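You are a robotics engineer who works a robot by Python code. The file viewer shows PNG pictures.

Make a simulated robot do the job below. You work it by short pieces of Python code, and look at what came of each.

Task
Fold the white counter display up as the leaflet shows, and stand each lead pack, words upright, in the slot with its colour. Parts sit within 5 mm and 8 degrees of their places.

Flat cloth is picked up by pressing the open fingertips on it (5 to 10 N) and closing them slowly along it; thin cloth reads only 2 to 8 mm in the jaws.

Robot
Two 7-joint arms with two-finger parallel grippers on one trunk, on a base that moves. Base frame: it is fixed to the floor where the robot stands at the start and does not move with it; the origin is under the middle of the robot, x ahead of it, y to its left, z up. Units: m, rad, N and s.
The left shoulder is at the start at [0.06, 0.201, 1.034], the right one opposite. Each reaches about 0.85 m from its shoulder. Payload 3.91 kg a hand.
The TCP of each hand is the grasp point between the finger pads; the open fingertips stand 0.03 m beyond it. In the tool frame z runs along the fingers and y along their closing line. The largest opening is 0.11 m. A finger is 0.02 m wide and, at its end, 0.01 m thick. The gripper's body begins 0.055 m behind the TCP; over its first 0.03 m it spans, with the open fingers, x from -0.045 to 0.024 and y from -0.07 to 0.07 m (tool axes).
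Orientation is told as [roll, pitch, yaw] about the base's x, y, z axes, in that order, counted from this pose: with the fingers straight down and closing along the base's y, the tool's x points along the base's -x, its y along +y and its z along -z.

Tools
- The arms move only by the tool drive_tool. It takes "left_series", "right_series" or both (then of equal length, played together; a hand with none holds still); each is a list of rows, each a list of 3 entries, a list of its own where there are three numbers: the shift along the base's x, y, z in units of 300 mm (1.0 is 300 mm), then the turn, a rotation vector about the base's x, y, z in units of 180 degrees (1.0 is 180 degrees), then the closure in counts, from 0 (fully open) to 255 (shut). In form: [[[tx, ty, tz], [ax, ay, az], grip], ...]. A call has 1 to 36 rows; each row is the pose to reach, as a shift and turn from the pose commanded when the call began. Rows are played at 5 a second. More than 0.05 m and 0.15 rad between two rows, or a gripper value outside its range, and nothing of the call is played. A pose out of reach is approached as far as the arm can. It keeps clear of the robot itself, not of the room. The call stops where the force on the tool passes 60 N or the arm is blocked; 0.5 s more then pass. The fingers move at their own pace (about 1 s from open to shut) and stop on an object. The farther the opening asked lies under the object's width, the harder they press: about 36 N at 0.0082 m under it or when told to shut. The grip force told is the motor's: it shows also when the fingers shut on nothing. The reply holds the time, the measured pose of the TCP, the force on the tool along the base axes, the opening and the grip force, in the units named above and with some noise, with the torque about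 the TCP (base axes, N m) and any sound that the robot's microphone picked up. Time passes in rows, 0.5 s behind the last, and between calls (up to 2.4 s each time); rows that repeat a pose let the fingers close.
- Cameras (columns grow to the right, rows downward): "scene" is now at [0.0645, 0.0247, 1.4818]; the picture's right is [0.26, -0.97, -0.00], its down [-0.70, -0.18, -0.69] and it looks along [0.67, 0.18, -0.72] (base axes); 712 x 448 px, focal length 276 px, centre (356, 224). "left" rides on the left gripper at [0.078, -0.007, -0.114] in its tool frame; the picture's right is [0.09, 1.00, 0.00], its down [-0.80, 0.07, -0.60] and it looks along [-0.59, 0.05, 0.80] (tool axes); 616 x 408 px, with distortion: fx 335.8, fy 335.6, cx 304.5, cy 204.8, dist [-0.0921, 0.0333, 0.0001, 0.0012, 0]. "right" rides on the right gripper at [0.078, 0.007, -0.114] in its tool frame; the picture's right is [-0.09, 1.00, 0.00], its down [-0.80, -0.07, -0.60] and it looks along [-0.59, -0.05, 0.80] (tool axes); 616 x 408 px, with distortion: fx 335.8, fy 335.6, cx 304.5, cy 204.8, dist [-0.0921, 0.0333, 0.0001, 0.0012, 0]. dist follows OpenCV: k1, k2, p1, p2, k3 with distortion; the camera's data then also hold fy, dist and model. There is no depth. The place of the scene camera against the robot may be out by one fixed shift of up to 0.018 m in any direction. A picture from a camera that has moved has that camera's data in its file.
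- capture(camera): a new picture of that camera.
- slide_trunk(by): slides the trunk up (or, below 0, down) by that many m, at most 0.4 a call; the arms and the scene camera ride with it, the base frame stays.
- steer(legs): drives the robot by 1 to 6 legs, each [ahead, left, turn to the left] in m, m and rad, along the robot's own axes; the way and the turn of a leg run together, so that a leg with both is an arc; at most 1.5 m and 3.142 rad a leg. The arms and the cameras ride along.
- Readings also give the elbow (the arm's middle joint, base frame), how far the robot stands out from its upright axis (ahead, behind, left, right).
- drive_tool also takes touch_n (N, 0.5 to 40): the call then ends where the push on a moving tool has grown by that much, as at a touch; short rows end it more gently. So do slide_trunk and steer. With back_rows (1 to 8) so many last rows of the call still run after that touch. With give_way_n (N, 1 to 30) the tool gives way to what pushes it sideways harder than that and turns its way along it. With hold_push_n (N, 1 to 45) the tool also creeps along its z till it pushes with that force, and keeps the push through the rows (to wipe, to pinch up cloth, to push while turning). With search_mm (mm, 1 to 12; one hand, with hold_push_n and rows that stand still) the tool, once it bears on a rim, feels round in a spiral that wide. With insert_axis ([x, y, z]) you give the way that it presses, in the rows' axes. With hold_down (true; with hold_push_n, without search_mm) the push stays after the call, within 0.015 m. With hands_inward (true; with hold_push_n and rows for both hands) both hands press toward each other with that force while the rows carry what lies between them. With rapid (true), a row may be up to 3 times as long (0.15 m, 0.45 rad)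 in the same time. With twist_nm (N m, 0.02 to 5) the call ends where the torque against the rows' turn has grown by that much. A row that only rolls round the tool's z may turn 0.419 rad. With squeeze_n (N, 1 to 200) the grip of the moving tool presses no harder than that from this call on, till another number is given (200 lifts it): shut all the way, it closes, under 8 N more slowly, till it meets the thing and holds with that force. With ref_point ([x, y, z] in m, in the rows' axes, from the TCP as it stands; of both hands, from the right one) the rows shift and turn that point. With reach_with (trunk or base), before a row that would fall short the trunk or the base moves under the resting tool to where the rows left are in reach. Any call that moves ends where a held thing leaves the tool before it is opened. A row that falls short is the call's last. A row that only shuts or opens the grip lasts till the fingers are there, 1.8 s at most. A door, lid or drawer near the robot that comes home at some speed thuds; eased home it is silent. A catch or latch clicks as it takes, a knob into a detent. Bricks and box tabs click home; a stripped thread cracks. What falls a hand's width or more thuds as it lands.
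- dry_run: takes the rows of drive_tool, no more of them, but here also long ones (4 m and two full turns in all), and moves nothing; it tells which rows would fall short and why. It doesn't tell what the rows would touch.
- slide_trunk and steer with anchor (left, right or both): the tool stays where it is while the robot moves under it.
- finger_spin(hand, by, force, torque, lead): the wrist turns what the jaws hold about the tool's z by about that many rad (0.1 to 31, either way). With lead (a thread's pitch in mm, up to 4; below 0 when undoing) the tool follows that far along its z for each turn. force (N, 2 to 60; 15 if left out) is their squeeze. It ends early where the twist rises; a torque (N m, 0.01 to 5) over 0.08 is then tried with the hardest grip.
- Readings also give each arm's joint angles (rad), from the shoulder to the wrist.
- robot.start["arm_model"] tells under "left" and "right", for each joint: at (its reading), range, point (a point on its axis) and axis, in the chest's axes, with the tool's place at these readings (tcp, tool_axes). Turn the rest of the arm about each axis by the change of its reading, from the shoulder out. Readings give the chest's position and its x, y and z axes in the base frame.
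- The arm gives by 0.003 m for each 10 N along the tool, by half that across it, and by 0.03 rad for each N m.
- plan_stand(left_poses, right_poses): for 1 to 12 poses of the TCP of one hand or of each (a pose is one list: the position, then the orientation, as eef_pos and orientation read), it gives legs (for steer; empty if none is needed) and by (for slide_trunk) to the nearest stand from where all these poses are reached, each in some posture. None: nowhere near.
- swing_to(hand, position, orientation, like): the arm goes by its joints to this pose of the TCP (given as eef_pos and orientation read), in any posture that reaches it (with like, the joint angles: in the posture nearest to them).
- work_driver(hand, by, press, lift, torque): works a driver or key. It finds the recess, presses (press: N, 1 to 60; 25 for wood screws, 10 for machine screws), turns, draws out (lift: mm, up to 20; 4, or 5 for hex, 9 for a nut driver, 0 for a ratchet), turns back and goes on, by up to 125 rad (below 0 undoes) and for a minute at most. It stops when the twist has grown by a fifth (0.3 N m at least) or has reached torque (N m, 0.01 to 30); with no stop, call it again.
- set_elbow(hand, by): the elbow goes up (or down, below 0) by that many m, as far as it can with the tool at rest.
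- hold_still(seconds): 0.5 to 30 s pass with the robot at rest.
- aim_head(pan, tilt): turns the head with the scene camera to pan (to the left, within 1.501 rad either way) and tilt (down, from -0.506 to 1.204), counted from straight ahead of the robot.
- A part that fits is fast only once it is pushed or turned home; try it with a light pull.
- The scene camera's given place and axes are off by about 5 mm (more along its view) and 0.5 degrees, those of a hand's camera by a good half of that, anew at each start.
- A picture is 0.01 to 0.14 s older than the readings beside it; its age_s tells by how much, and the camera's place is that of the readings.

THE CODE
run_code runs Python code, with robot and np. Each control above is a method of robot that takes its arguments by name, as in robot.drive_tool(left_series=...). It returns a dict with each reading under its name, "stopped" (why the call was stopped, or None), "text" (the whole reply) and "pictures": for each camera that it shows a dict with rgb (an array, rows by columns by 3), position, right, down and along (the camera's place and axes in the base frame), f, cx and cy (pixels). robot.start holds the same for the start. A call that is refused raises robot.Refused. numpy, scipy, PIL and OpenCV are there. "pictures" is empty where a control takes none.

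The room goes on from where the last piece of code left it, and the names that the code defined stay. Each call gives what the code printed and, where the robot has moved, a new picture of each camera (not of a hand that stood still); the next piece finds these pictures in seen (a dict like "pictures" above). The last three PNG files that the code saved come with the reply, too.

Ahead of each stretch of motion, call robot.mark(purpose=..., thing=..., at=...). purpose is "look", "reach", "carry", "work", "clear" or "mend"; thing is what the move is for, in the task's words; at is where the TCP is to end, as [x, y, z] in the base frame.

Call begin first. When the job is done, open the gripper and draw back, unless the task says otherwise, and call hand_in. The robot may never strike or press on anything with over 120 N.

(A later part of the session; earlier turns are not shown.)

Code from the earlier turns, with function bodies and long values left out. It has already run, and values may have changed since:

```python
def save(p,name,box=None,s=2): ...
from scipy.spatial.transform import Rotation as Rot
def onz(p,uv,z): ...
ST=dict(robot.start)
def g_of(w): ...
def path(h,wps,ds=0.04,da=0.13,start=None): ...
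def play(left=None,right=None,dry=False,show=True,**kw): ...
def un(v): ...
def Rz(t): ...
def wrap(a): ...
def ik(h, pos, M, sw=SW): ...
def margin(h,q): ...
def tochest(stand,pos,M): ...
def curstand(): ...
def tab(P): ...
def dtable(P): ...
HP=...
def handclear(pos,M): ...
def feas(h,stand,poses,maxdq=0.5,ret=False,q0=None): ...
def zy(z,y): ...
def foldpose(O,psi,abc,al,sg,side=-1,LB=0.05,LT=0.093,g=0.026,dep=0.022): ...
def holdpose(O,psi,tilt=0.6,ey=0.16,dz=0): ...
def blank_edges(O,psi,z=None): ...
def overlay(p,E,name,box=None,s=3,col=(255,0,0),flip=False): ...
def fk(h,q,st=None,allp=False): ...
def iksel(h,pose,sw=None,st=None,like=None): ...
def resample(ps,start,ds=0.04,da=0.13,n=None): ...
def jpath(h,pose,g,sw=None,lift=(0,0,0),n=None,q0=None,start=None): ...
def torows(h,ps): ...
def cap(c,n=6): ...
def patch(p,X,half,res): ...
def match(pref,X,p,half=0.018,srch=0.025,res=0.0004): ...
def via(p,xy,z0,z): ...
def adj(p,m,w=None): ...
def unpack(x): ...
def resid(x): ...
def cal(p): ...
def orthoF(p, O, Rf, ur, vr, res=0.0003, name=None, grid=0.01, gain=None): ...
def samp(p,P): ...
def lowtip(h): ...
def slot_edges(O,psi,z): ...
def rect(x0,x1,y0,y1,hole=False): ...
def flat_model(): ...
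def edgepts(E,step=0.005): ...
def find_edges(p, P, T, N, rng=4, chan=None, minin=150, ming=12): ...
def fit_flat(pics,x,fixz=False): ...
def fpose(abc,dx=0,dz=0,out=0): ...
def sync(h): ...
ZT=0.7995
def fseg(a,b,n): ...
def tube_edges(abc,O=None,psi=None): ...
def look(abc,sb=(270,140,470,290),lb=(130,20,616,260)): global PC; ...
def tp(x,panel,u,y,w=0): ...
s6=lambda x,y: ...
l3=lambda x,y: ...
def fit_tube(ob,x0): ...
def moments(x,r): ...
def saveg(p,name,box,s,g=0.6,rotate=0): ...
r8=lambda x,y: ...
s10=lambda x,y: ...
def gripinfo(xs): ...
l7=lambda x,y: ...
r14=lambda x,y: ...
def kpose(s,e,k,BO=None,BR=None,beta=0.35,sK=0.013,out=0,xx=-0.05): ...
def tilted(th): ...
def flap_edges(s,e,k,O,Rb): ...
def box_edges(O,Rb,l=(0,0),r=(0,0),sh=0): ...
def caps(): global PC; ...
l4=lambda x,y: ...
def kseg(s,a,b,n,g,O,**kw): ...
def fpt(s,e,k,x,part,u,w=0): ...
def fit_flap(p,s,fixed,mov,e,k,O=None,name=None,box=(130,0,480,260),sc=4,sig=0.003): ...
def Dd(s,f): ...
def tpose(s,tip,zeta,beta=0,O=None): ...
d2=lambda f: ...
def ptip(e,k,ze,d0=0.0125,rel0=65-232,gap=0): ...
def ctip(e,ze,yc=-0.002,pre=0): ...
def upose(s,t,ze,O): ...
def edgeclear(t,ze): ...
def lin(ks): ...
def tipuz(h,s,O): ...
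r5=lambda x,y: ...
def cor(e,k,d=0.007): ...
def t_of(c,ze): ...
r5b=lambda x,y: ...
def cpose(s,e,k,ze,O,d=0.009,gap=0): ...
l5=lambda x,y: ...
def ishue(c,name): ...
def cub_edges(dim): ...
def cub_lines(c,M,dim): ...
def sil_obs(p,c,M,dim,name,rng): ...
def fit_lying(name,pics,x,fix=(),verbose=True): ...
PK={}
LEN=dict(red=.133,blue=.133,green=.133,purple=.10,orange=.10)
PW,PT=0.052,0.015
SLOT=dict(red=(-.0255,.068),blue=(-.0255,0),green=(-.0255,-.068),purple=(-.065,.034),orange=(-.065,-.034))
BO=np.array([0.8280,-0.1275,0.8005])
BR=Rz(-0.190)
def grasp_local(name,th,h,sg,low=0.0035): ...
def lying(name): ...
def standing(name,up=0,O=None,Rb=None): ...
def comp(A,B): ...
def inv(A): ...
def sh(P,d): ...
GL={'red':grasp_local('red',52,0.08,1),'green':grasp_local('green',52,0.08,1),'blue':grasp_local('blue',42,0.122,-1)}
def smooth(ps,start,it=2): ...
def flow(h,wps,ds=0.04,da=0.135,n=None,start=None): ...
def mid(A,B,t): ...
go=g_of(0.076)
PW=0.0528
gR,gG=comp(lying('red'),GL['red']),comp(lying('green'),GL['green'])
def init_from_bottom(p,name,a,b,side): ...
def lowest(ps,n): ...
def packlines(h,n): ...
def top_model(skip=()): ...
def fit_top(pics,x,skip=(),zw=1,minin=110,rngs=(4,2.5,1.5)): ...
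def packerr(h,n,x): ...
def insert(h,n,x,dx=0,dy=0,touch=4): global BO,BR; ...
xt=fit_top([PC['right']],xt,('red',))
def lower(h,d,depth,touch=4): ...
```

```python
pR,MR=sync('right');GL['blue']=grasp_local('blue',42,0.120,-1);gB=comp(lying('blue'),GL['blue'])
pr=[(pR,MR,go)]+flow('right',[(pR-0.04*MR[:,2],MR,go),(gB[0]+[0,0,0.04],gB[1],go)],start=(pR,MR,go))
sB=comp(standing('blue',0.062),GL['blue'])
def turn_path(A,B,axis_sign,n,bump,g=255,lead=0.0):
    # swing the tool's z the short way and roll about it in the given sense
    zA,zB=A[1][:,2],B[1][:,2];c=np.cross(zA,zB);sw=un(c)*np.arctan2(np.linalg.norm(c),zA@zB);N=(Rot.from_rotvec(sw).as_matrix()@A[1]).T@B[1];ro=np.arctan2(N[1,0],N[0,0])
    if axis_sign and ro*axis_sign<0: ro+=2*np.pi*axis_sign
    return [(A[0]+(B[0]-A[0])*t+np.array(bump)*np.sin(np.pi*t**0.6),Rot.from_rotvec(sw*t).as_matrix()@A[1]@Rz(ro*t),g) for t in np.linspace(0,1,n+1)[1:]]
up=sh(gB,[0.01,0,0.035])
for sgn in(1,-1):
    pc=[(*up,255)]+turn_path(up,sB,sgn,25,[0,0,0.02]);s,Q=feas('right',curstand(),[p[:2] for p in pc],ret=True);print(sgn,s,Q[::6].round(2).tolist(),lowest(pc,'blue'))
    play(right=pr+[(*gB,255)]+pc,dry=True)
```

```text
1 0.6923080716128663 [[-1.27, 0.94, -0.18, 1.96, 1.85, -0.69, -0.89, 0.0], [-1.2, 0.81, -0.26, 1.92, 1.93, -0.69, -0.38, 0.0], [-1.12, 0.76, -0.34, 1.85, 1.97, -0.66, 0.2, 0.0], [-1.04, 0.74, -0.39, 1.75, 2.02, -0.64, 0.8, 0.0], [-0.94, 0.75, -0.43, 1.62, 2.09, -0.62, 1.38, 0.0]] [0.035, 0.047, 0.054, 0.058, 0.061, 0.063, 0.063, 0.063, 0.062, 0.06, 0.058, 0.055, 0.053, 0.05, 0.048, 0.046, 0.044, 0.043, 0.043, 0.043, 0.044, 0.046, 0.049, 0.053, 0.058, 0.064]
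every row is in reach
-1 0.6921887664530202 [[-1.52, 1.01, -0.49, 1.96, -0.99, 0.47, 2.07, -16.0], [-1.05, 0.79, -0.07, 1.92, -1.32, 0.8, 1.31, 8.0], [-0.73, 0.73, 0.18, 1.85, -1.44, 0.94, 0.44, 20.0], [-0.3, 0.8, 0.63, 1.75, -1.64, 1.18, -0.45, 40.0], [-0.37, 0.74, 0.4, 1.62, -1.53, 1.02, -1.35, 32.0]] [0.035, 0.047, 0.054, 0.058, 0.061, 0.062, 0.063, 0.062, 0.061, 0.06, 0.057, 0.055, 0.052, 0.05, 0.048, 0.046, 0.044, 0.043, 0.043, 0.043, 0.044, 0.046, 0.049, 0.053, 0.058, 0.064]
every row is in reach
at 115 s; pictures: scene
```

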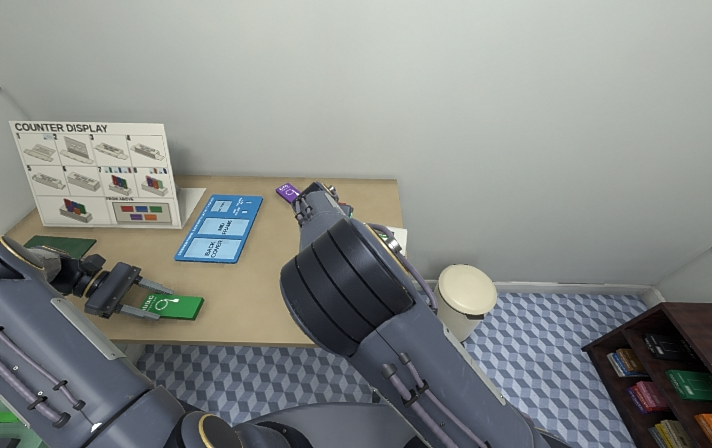

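```python
robot.mark(purpose='reach',thing='blue lead pack',at=gB[0].tolist())
r=play(right=pr);caps()
x=PK['blue'].copy();x[2]=ZT+PT;x[4:]=LEN['blue'],PW,PT;y=fit_lying('blue',[PC['right']],x,fix=(2,4,5,6));y2=fit_lying('blue',[PC['right']],x,fix=(5,))
overlay(PC['right'],cub_lines(np.array([y[0],y[1],y[2]-PT/2]),Rz(y[3]),y[4:]),'a.png',(100,0,520,270),3)
```

```text
t 117.9 stopped: None base [0.2039, -0.1013, -0.049] chest [0.2036, -0.0975, 1.0063]
  left [0.5921 0.3749 0.8301] [0.005 0.911 1.492] F [-0.1, 0.9, 0.2] open 0.0521 20.6 q [0.833, 0.84, -0.227, 1.133, 0.421, 1.695, 0.454]
  right [0.5474 0.0086 0.8723] [ 0.006 -0.738 -0.078] F [-0.6, -0.4, -0.4] open 0.0761 0.1 q [-1.56, 0.991, -0.499, 1.984, -0.977, 0.482, 2.084]
  > right joints allow a turn about the tool's z of: [0.0, -5.236]
blue [0.6217 0.0031 0.8145 3.072  0.133  0.0528 0.015 ] 0.14 [130]
blue [0.6209 0.0032 0.815  3.0722 0.1335 0.0528 0.0147] 0.1 [130]
at 118 s; pictures: scene, right, a.png
```

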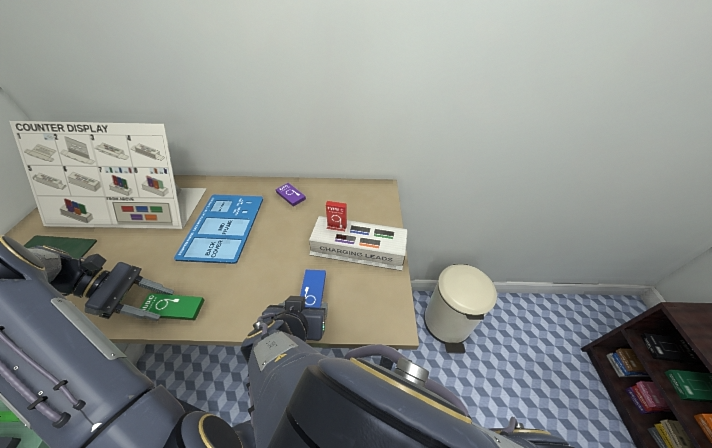

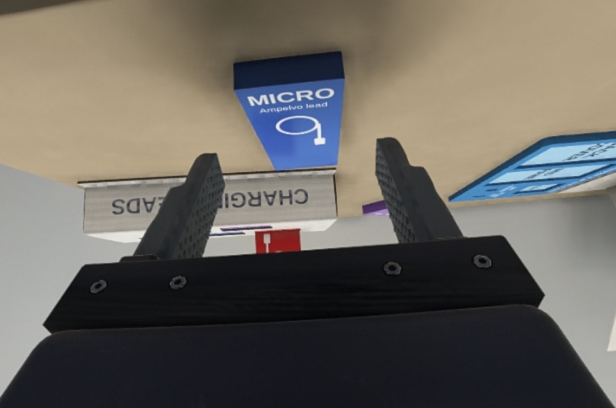

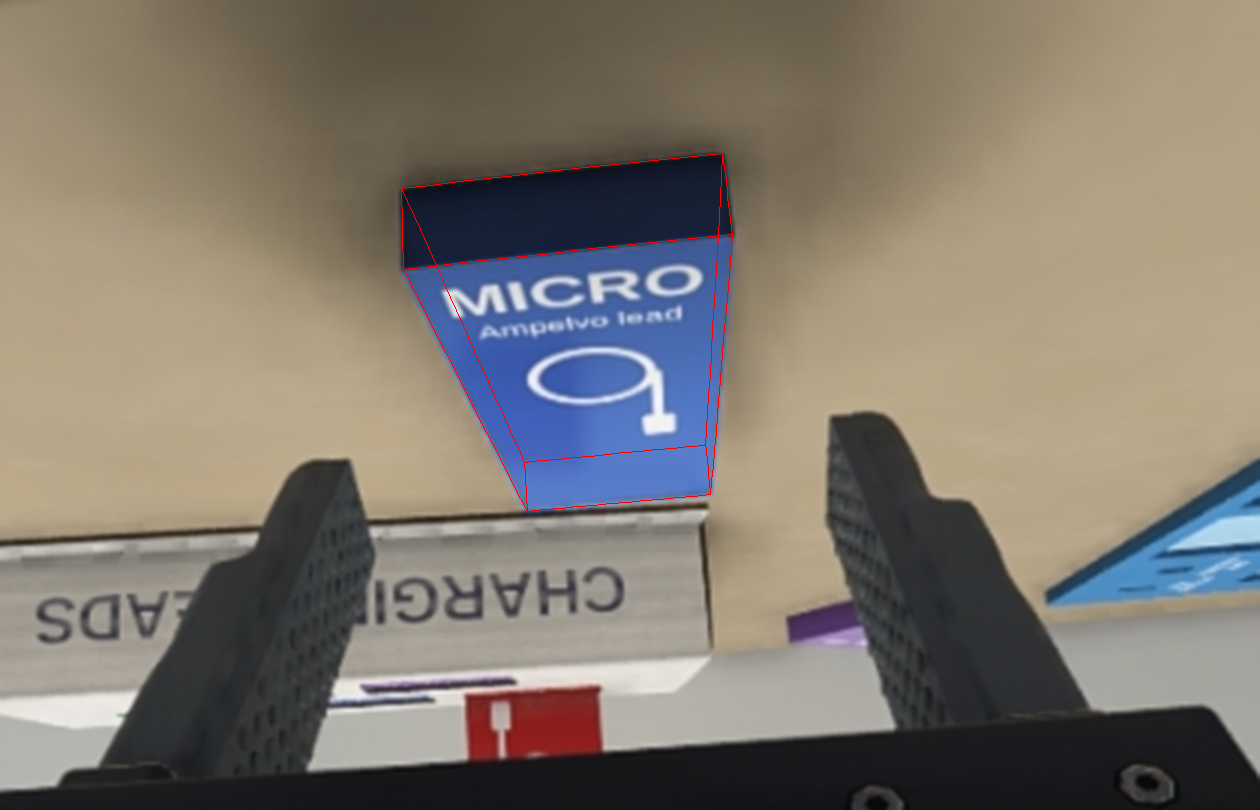

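```python
PK['blue']=y;gB=comp(lying('blue'),GL['blue']);sync('right');PLACED=['red']
def dbox(P,c,M,dim):
    d=np.abs((P-c)@M)-np.array(dim)/2;return np.linalg.norm(np.maximum(d,0),axis=-1)+np.minimum(d.max(-1),0)
def dobst(P):
    o=[dbox(P,BO+BR@[-.047,0,.0255],BR,[.097,.266,.051]),dtable(P)]+[dbox(P,*standing(n),[LEN[n],PW,PT]) for n in PLACED];return np.min(o,0)
def packpts(P,n): return np.concatenate([np.linspace(a,b,8) for a,b in cub_lines(*comp(P[:2],inv(GL[n])),np.array([LEN[n],PW,PT]))])
def clr(ps,n=None): return [int(1000*dobst(packpts(p,n) if n else p[0]+HP@p[1].T).min()) for p in ps]
up=sh(gB,[0.0,0,0.035]);sB=comp(standing('blue',0.064),GL['blue'])
pc=turn_path(up,sB,-1,24,[0,0,0]);ts=np.linspace(0,1,25)[1:]
pc=[(*up,255)]+[(up[0]+(sB[0]-up[0])*[t**2.0,t,t**0.8]+[0,0,0.012*np.sin(np.pi*t)],p[1],255) for t,p in zip(ts,pc)]
print(clr(pc,'blue'),min(clr(pc)));assert min(clr(pc,'blue'))>8
assert 'every row' in play(right=[(*gB,go)]+pc,dry=True)['text']
r=play(right=path('right',[(*gB,go,0.014)]),show=False);caps()
y=fit_lying('blue',[PC['right']],PK['blue'],fix=(2,4,5,6));print(ST['right_contact_force']);assert np.linalg.norm(y[:2]-PK['blue'][:2])<0.004 and abs(ST['right_contact_force'][2])<3
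r=play(right=[(*gB,255)],squeeze_n=25,show=False);print(ST['right_opening'],ST['right_contact_force']);assert 0.049<ST['right_opening']<0.055
caps();PK['blue']=fit_lying('blue',[PC['right']],y,fix=(4,5,6));x=PK['blue']
g=comp(inv((np.array([x[0],x[1],x[2]-PT/2]),Rz(x[3]))),PC['right']['tcp']);print(g[0],GL['blue'][0]);GLb_meas=g
robot.mark(purpose='carry',thing='blue lead pack',at=comp(standing('blue'),GL['blue'])[0].tolist())
r=play(right=pc);caps()
overlay(PC['right'],np.r_[packlines('right','blue'),top_model()@BR.T+BO],'a.png',(160,0,460,200),5)
```

```text
[35, 45, 51, 56, 59, 61, 63, 63, 63, 62, 60, 59, 57, 53, 48, 42, 35, 27, 18, 9, 0, 1, 4, 4, 14] 93
Traceback (most recent call last):
  File "code83", line 12, in <module>
    print(clr(pc,'blue'),min(clr(pc)));assert min(clr(pc,'blue'))>8
                                              ^^^^^^^^^^^^^^^^^^^^^
AssertionError
at 118 s; pictures: none, as the robot has not moved
```

```python
Ms=[p[1] for p in turn_path(up,sB,-1,23,[0,0,0])]+[sB[1]]*2;ts=np.linspace(0,1,26)[1:]
pc=[(*up,255)]+[(up[0]+(sB[0]-up[0])*[t**2.2,1-(1-t)**1.4,1-(1-t)**1.7]+[0,0,0.012*np.sin(np.pi*t)],M,255) for t,M in zip(ts,Ms)]
print(clr(pc,'blue'),min(clr(pc)));assert min(clr(pc,'blue'))>10
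assert 'every row' in play(right=[(*gB,go)]+pc,dry=True)['text']
r=play(right=path('right',[(*gB,go,0.014)]),show=False);caps()
y=fit_lying('blue',[PC['right']],PK['blue'],fix=(2,4,5,6));print(ST['right_contact_force']);assert np.linalg.norm(y[:2]-PK['blue'][:2])<0.004 and abs(ST['right_contact_force'][2])<3
r=play(right=[(*gB,255)],squeeze_n=25,show=False);print(ST['right_opening'],ST['right_contact_force']);assert 0.049<ST['right_opening']<0.055
caps();PK['blue']=fit_lying('blue',[PC['right']],y,fix=(4,5,6));x=PK['blue']
g=comp(inv((np.array([x[0],x[1],x[2]-PT/2]),Rz(x[3]))),PC['right']['tcp']);print(g[0],GL['blue'][0]);GLb_meas=g
robot.mark(purpose='carry',thing='blue lead pack',at=comp(standing('blue'),GL['blue'])[0].tolist())
r=play(right=pc);caps()
overlay(PC['right'],np.r_[packlines('right','blue'),top_model()@BR.T+BO],'a.png',(160,0,460,200),5)
```

```text
[35, 43, 50, 56, 61, 64, 67, 68, 69, 69, 68, 67, 66, 65, 63, 61, 54, 47, 38, 29, 18, 10, 12, 15, 15, 14] 93
Traceback (most recent call last):
  File "code84", line 4, in <module>
    print(clr(pc,'blue'),min(clr(pc)));assert min(clr(pc,'blue'))>10
                                              ^^^^^^^^^^^^^^^^^^^^^^
AssertionError
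at 118 s; pictures: none, as the robot has not moved
```

```python
pc=[(*up,255)]+[(up[0]+(sB[0]-up[0])*[t**2.2,1-(1-t)**1.4,1-(1-t)**1.7]+[0,0,0.022*np.sin(np.pi*t)],M,255) for t,M in zip(ts,Ms)]
print(min(clr(pc,'blue')))
assert 'every row' in play(right=[(*gB,go)]+pc,dry=True)['text']
r=play(right=path('right',[(*gB,go,0.014)]),show=False);caps()
y=fit_lying('blue',[PC['right']],PK['blue'],fix=(2,4,5,6));print(ST['right_contact_force']);assert np.linalg.norm(y[:2]-PK['blue'][:2])<0.004 and abs(ST['right_contact_force'][2])<3
r=play(right=[(*gB,255)],squeeze_n=25,show=False);print(ST['right_opening'],ST['right_contact_force']);assert 0.049<ST['right_opening']<0.055
caps();PK['blue']=fit_lying('blue',[PC['right']],y,fix=(4,5,6));x=PK['blue']
g=comp(inv((np.array([x[0],x[1],x[2]-PT/2]),Rz(x[3]))),PC['right']['tcp']);print(g[0],GL['blue'][0]);GLb_meas=g
robot.mark(purpose='carry',thing='blue lead pack',at=comp(standing('blue'),GL['blue'])[0].tolist())
r=play(right=pc);caps()
overlay(PC['right'],np.r_[packlines('right','blue'),top_model()@BR.T+BO],'a.png',(160,0,460,200),5)
```

```text
14
every row is in reach
  > right joints allow a turn about the tool's z of: [0.0, -5.411]
blue [0.6213 0.0027 0.8145 3.071  0.133  0.0528 0.015 ] 0.32 [130]
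[0.0, 0.1, -0.6]
  > left_mean force: [0.1, 0.0, 0.1]
  > right_mean force: [0.05, 0.06, 0.06]
  > right joints allow a turn about the tool's z of: [0.0, -5.411]
0.0524 [0.2, 0.1, 1.2]
blue [0.6214 0.0024 0.8148 3.0714 0.133  0.0528 0.015 ] 0.15 [129]
[ 0.0757 -0.0004  0.0255] [0.0736 0.     0.025 ]
t 126.6 stopped: None base [0.2039, -0.1013, -0.049] chest [0.2055, -0.0972, 1.0049]
  left [0.5921 0.3749 0.8301] [0.005 0.911 1.492] F [0.1, 0.2, 0.8] open 0.0521 20.4 q [0.834, 0.84, -0.227, 1.133, 0.421, 1.695, 0.452]
  right [ 0.7758 -0.1161  1.0061] [0.002 0.833 2.934] F [-0.2, -0.1, -0.7] open 0.0524 21.7 q [-0.752, 0.703, -0.166, 1.609, -1.229, 0.745, -1.564]
  > right joints allow a turn about the tool's z of: [6.283, -1.396]
at 127 s; pictures: scene, right, a.png
```

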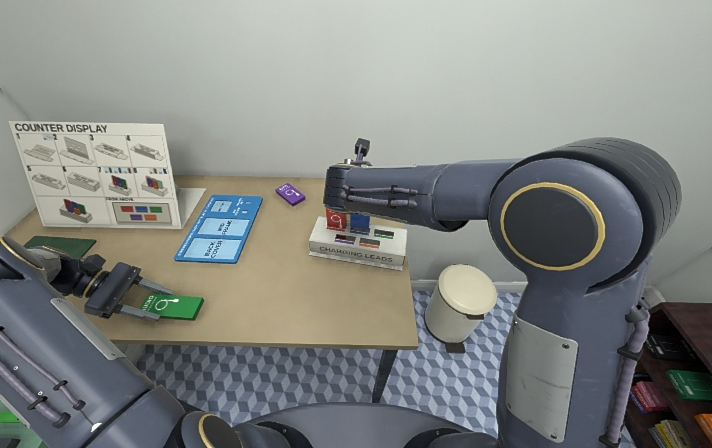

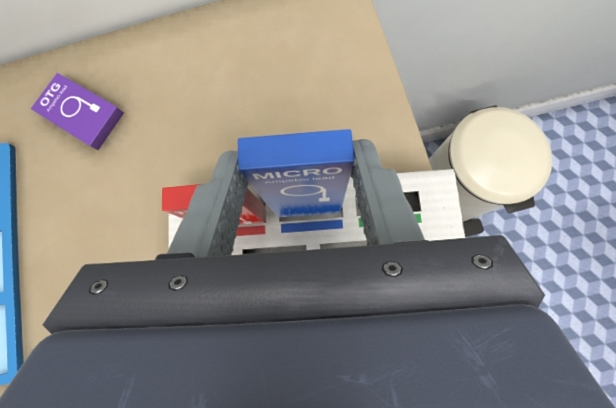

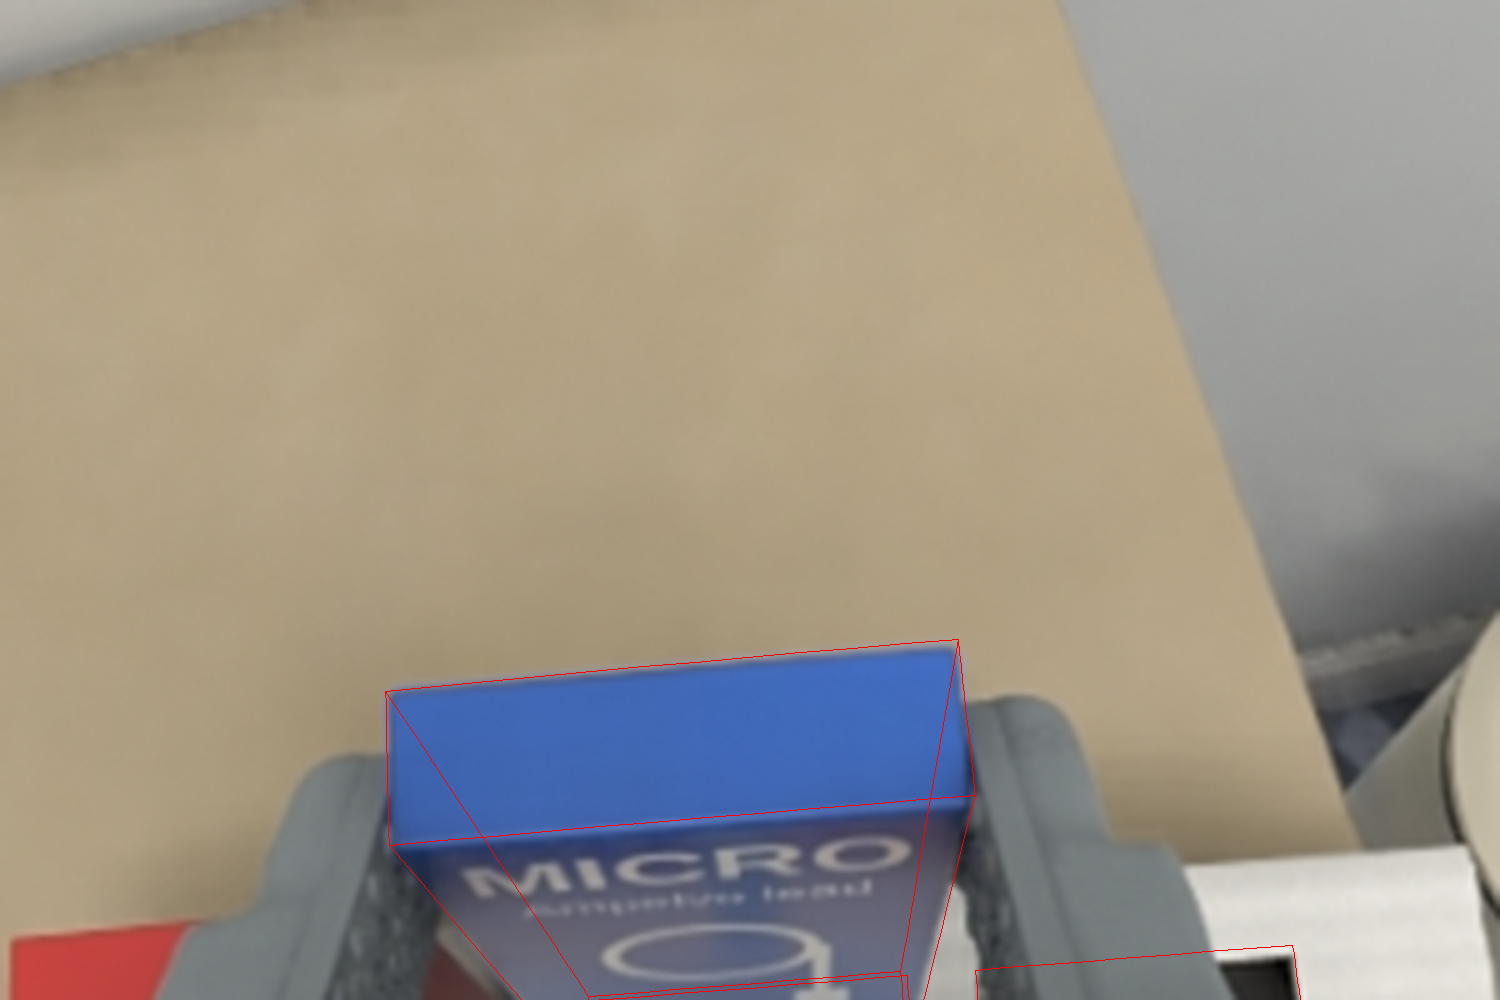

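```python
GL['blue']=(GLb_meas[0],Rot.from_matrix(GLb_meas[1]).as_matrix())
xt=fit_top([PC['right']],[BO[0]-0.002,BO[1],BO[2],-0.21],('red','blue'),zw=1e6);packerr('right','blue',xt)
overlay(PC['right'],np.r_[packlines('right','blue'),top_model()@Rz(xt[3]).T+xt[:3]],'a.png',(225,175,435,260),8);saveg(PC['right'],'b.png',(265,195,365,240),14,0.8)
```

```text
top [ 0.8241 -0.1272  0.8006 -0.2089] 0.13 74
bottom-slot [0.0014 0.0014 0.0116] rot [ 0.0065  0.0046 -0.0049]
at 127 s; pictures: a.png, b.png
```

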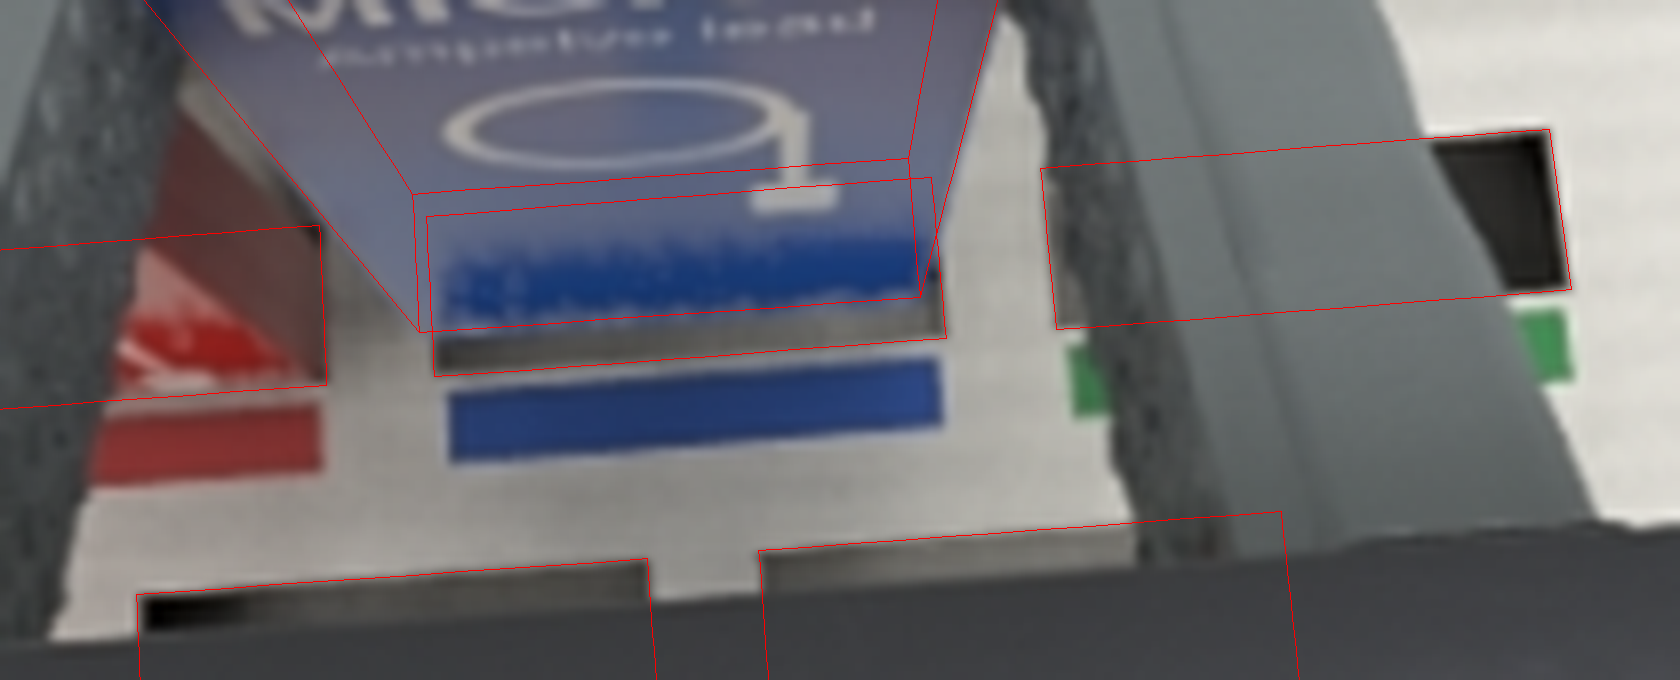

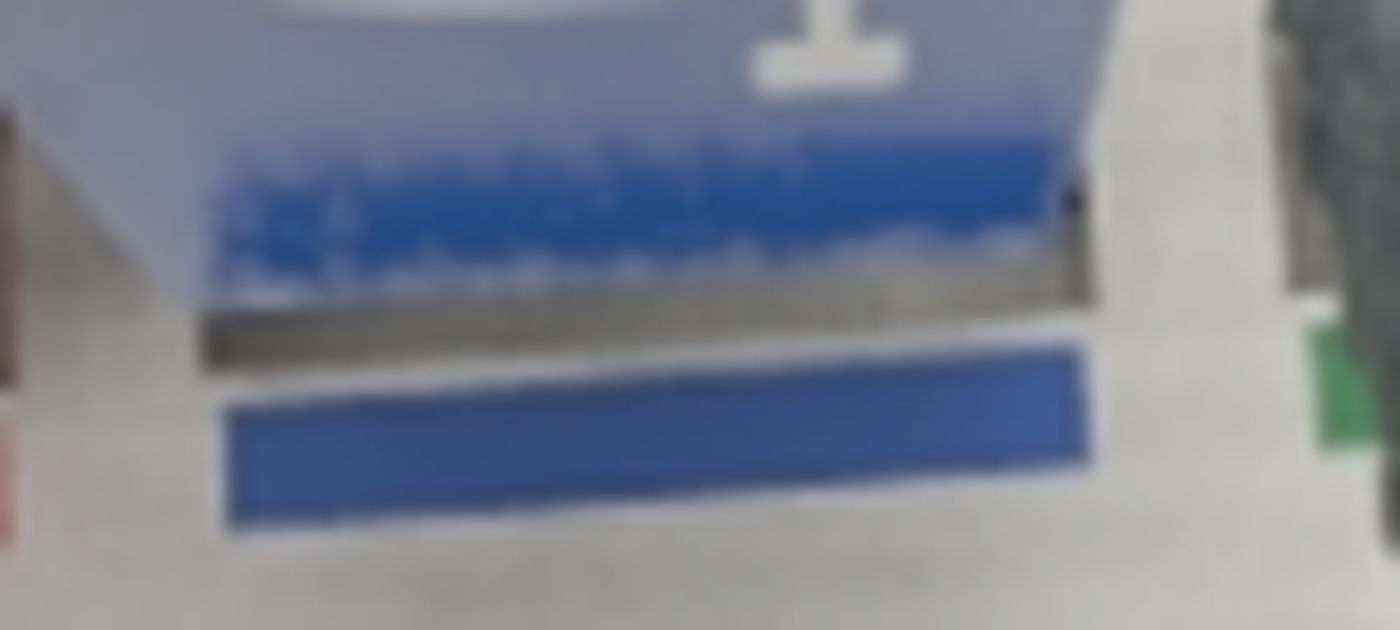

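```python
def lower(h,d,depth,touch=4,rv=(0,0,0),n=None):
    p0,M0=sync(h);d=BR@np.array(d);Rr=Rot.from_rotvec(BR@np.array(rv,float)).as_matrix();p1=p0+d
    if n:
        c,M=comp((p0,M0),inv(GL[n]));b=c-M[:,0]*LEN[n]/2;p1=b+d+Rr@(p0-b)
    zs=list(np.arange(0.002,depth-0.006,0.005))+[depth-0.004,depth-0.002,depth,depth+0.002,depth+0.004]
    r=play(**{h:[(p1-[0,0,z],Rr@M0,255) for z in zs]},touch_n=touch);caps();print('went down',p0[2]-PC[h]['tcp'][0][2]);return p0[2]-PC[h]['tcp'][0][2]
BO,BR=xt[:3].copy(),Rz(xt[3])
dn=lower('right',[-0.0012,-0.0011,0],0.061,rv=(-0.005,-0.003,0.004),n='blue')
save(PC['right'],'a.png',(110,90,470,260),4)
```

```text
!! right off by 0.0532 0.008
t 128.1 stopped: stopped in row 5 (right hand): the force on the tool changed by as much as was asked; the commanded pose now lies on the row's line, as far along as the tool got base [0.2039, -0.1013, -0.049] chest [0.2054, -0.0971, 1.0048]
  left [0.5921 0.375  0.8301] [0.005 0.911 1.492] F [0.4, -0.1, 0.4] open 0.0521 21.0 q [0.834, 0.84, -0.227, 1.133, 0.421, 1.695, 0.452]
  right [ 0.7743 -0.1154  0.9933] [0.018 0.834 2.955] F [0.6, -0.5, -0.3] open 0.0524 21.5 q [-0.756, 0.721, -0.178, 1.628, -1.258, 0.726, -1.529]
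  > right joints allow a turn about the tool's z of: [6.283, -1.396]
  > stopped in row 5 (right hand): the force on the tool changed by as much as was asked; the commanded pose now lies on the row's line, as far along as the tool got
went down 0.011799661912775372
at 128 s; pictures: scene, right, a.png
```

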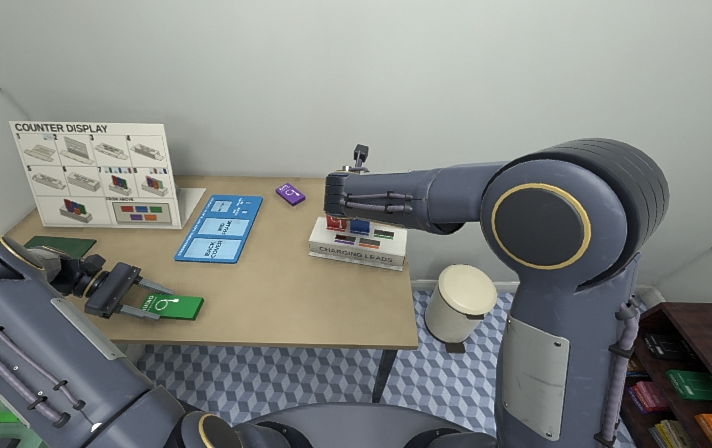

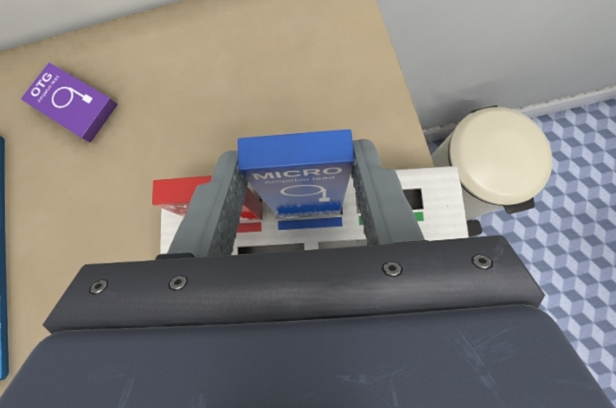

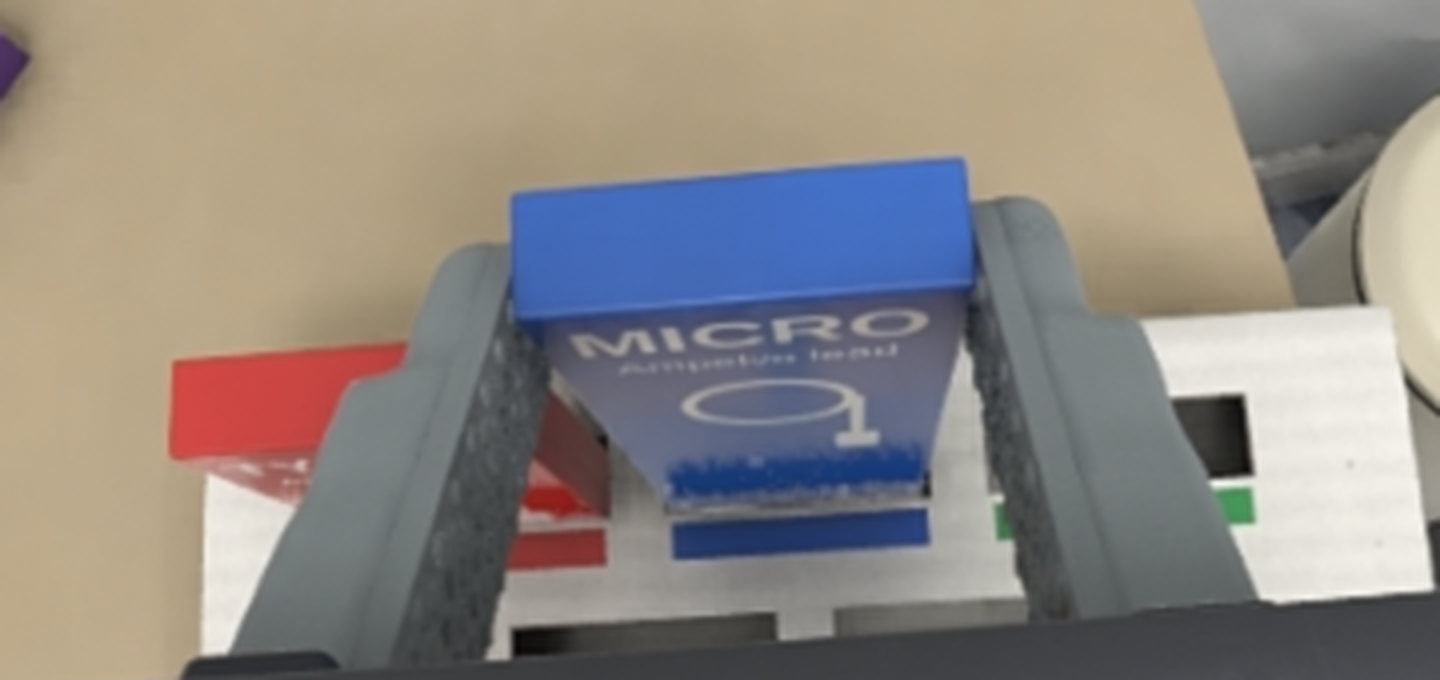

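```python
xt=fit_top([PC['right']],xt,('red','blue'),zw=1e6);packerr('right','blue',xt)
overlay(PC['right'],np.r_[packlines('right','blue'),top_model()@Rz(xt[3]).T+xt[:3]],'a.png',(265,195,365,240),14);saveg(PC['right'],'b.png',(265,195,365,240),14,0.8)
```

```text
top [ 0.8227 -0.1275  0.8006 -0.2081] 0.16 67
bottom-slot [ 0.0007  0.0007 -0.0001] rot [-0.0032  0.0026  0.0028]
at 128 s; pictures: a.png, b.png
```

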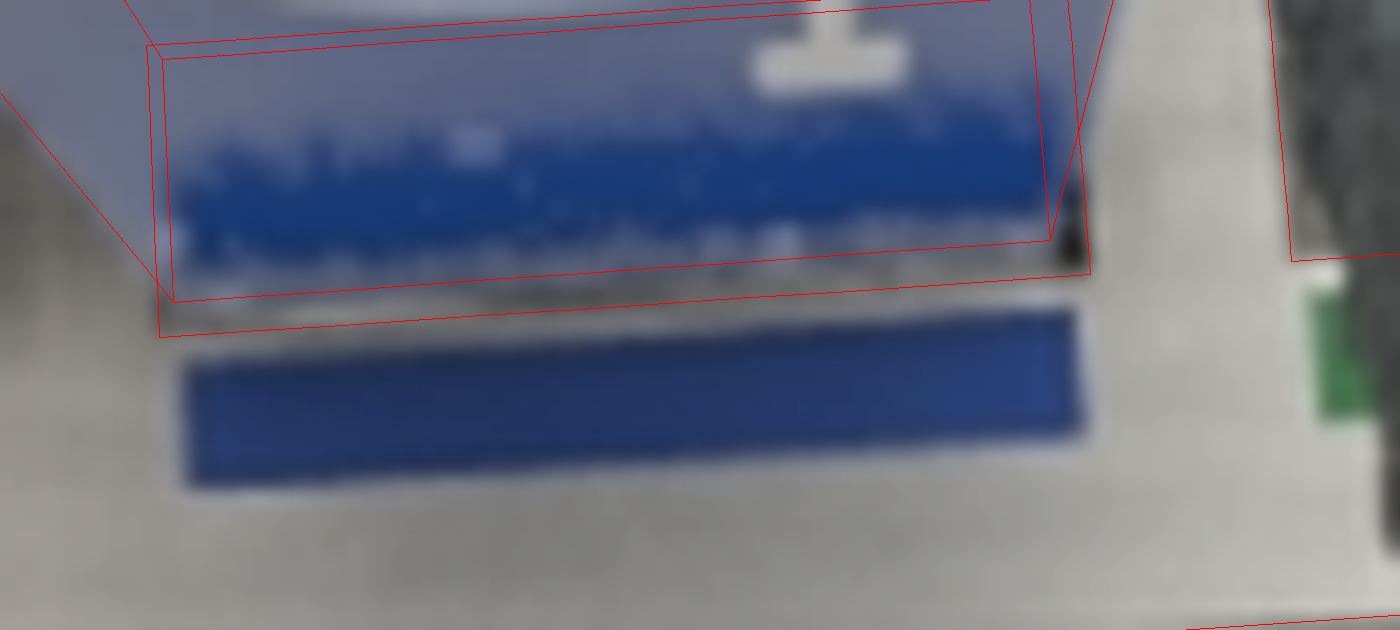

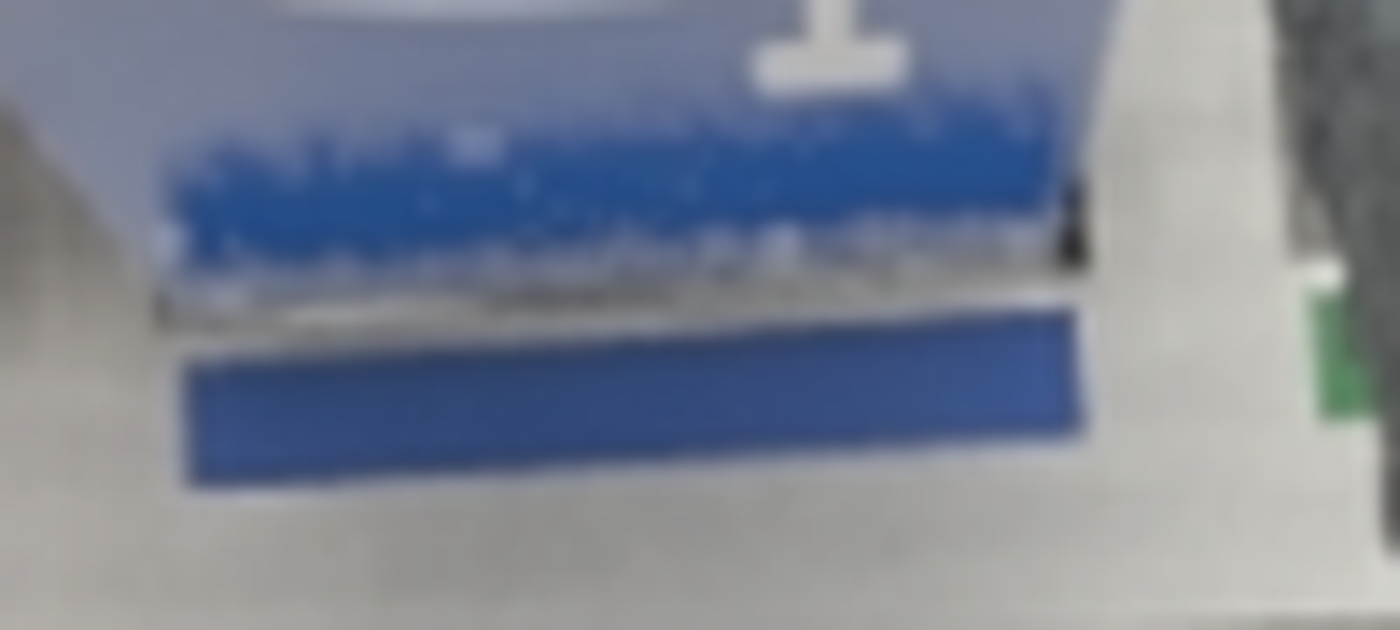

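```python
def lower(h,d,depth,touch=4,rv=(0,0,0),n=None):
    p0,M0=sync(h);d=BR@np.array(d);Rr=Rot.from_rotvec(BR@np.array(rv,float)).as_matrix();p1=p0+d
    if n:
        c,M=comp((p0,M0),inv(GL[n]));b=c-M[:,0]*LEN[n]/2;p1=b+d+Rr@(p0-b)
    rim=depth-0.0493
    zs=([0,0.001] if rim<0.003 else list(np.arange(0.002,rim,0.003))+[rim+0.001])+[rim+0.003]+list(np.arange(rim+0.007,depth-0.006,0.005))+[depth-0.004,depth-0.002,depth,depth+0.002,depth+0.004]
    r=play(**{h:[(p1-[0,0,z],Rr@M0,255) for z in zs]},touch_n=touch);caps();print('went down',p0[2]-PC[h]['tcp'][0][2]);return p0[2]-PC[h]['tcp'][0][2]
dn=lower('right',[-0.0005,-0.001,0],0.0495)
save(PC['right'],'a.png',(80,90,520,260),3.5)
```

```text
!! right off by 0.0038 0.002
t 131.9 stopped: stopped in row 16 (right hand): the force on the tool changed by as much as was asked; the commanded pose now lies on the row's line, as far along as the tool got base [0.2039, -0.1013, -0.049] chest [0.2054, -0.0971, 1.0048]
  left [0.5921 0.3749 0.83  ] [0.005 0.911 1.492] F [-0.6, 0.6, -0.2] open 0.0521 20.5 q [0.834, 0.84, -0.227, 1.133, 0.421, 1.695, 0.452]
  right [ 0.7735 -0.1184  0.9436] [0.015 0.837 2.952] F [-0.8, 0.2, -0.4] open 0.0524 21.9 q [-0.768, 0.806, -0.236, 1.684, -1.389, 0.641, -1.333]
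  > right joints allow a turn about the tool's z of: [6.283, -1.571]
  > stopped in row 16 (right hand): the force on the tool changed by as much as was asked; the commanded pose now lies on the row's line, as far along as the tool got
went down 0.04961627252427914
at 132 s; pictures: scene, right, a.png
```

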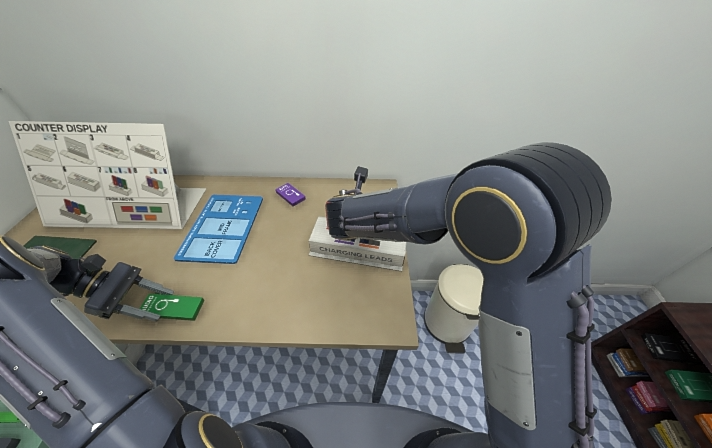

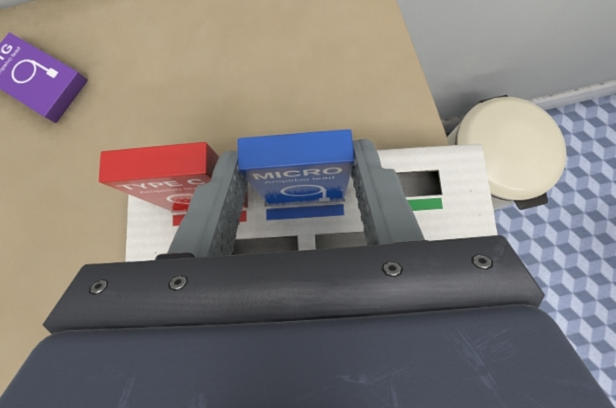

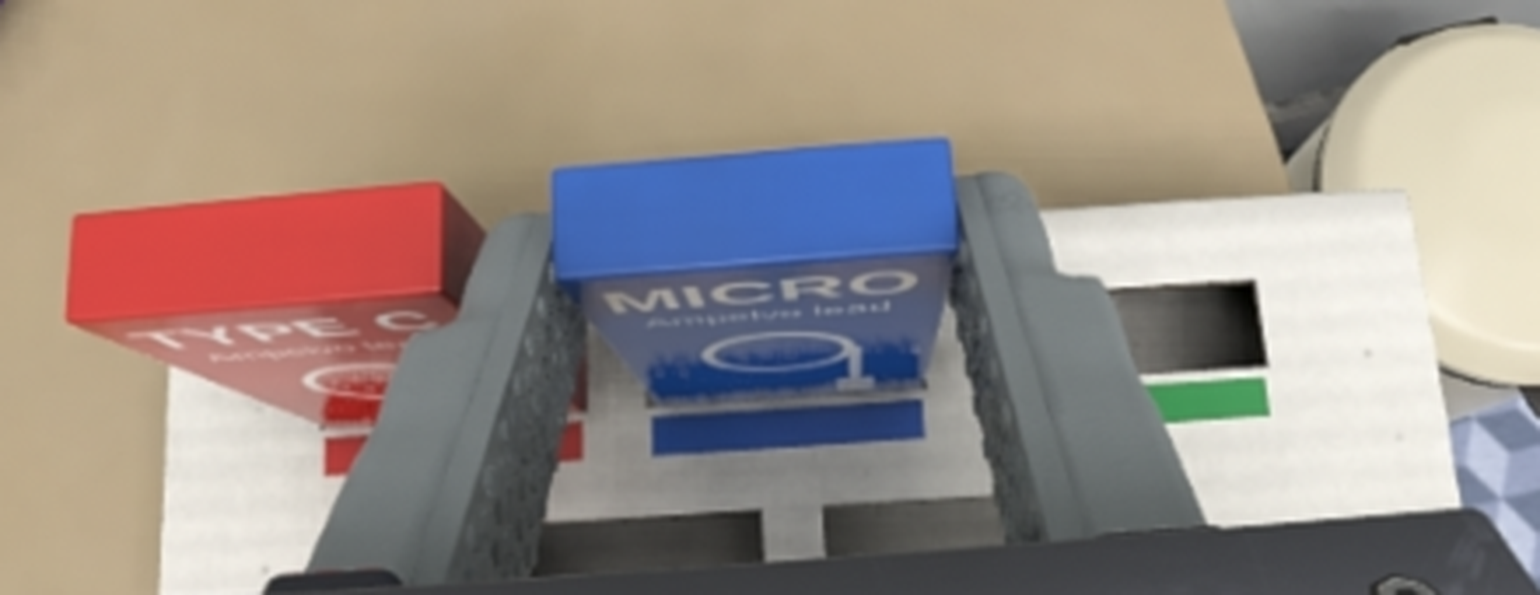

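```python
PLACED=['red','blue'];pR,MR=sync('right');sync('left');g57=g_of(0.0568)
x=fit_lying('green',[PC['left']],[*PK['green'][:2],ZT+PT,PK['green'][3],.133,PW,PT],fix=(2,4,5,6));x2=fit_lying('green',[PC['left']],x,fix=(4,5,6))
g=comp(inv((np.array([x[0],x[1],x[2]-PT/2]),Rz(x[3]))),PC['left']['tcp']);print(g[0],GL['green'][0]);GL['green']=(g[0],Rot.from_matrix(g[1]).as_matrix())
GL['purple']=grasp_local('purple',52,0.080,1,low=0.003);HO=(np.array([0.66,0.11,0.91]),Rz(-1.62));hB=comp(HO,GL['purple'])
park=(np.array([0.69,-0.37,1.01]),mid(MR,hB[1],0.8))
pr=flow('right',[(pR-0.045*MR[:,2],MR,g57),(*park,go)],start=(pR,MR,g57),ds=0.03)
OLb=BO+[0.005,0,0];sG=comp(standing('green',0.062,OLb),GL['green'])
pl=flow('left',[(*sh(gG,[0,0,0.035]),255),(np.array([0.62,0.12,0.96]),mid(gG[1],sG[1],0.6),255),(sG[0]+BR@[-0.09,0.03,0.012],sG[1],255),(sG[0]+BR@[-0.04,0,0.006],sG[1],255),(*sG,255)])
print(len(pl),len(pr),clr(pl,'green'),min(clr(pl)),min(clr(pr)))
prr=pr+[pr[-1]]*(len(pl)-len(pr));print([int(1000*np.linalg.norm((a[0]+HP@a[1].T)[:,None]-(b[0]+HP@b[1].T),axis=-1).min()) for a,b in zip(pl,prr)])
assert min(clr(pl,'green'))>=10 and 'every row' in play(left=pl,right=pr,dry=True)['text']
robot.mark(purpose='clear',thing='blue lead pack',at=park[0].tolist())
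r=play(right=[(pR,MR,g57)],show=False);print(ST['right_opening']);assert ST['right_opening']>0.055
robot.mark(purpose='carry',thing='green lead pack',at=comp(standing('green'),GL['green'])[0].tolist())
r=play(left=pl,right=pr);caps()
xt=fit_top([PC['left']],[*OLb,-0.21],('red','blue','green'),rngs=(7,4,2.5,1.5));packerr('left','green',xt)
overlay(PC['left'],np.r_[packlines('left','green'),top_model()@Rz(xt[3]).T+xt[:3]],'a.png',(200,0,616,110),4)
```

```text
green [0.5892 0.3399 0.8145 1.4878 0.133  0.0528 0.015 ] 0.13 [59]
green [0.5893 0.3368 0.8114 1.4852 0.133  0.0528 0.015 ] 0.12 [77]
[ 0.0354 -0.0006  0.0217] [0.0371 0.     0.0223]
20 12 [33, 36, 36, 37, 38, 39, 41, 44, 48, 52, 56, 56, 57, 59, 63, 46, 29, 22, 18, 12] 62 105
[403, 390, 393, 397, 396, 391, 388, 386, 387, 389, 388, 382, 343, 305, 268, 231, 194, 162, 145, 143]
every row is in reach
  > left_mean force: [-0.37, -0.48, -0.02]
  > right_mean force: [-0.21, 0.04, 0.16]
  > right joints allow a turn about the tool's z of: [6.283, -1.571]
0.0572
t 138.0 stopped: None base [0.2039, -0.1013, -0.049] chest [0.2045, -0.1002, 1.0046]
  left [ 0.7686 -0.187   0.9667] [ 0.001 -0.664 -0.204] F [-0.3, 0.5, -0.1] open 0.0521 20.3 q [-0.56, 0.77, 0.082, 1.532, -1.077, 0.661, 1.155]
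  right [ 0.691  -0.3692  1.0088] [-0.019  0.899 -1.978] F [-0.5, 0.0, 0.1] open 0.0762 0.0 q [-0.152, 0.44, -0.675, 1.604, -2.255, -1.306, -2.046]
  > left joints allow a turn about the tool's z of: [4.189, -3.316]
  > right joints allow a turn about the tool's z of: [5.236, -1.047]
top [ 0.8236 -0.126   0.802  -0.2097] 0.04 34
bottom-slot [ 0.0056 -0.001   0.0137] rot [-0.0022 -0.0008  0.004 ]
at 138 s; pictures: scene, right, left, a.png
```

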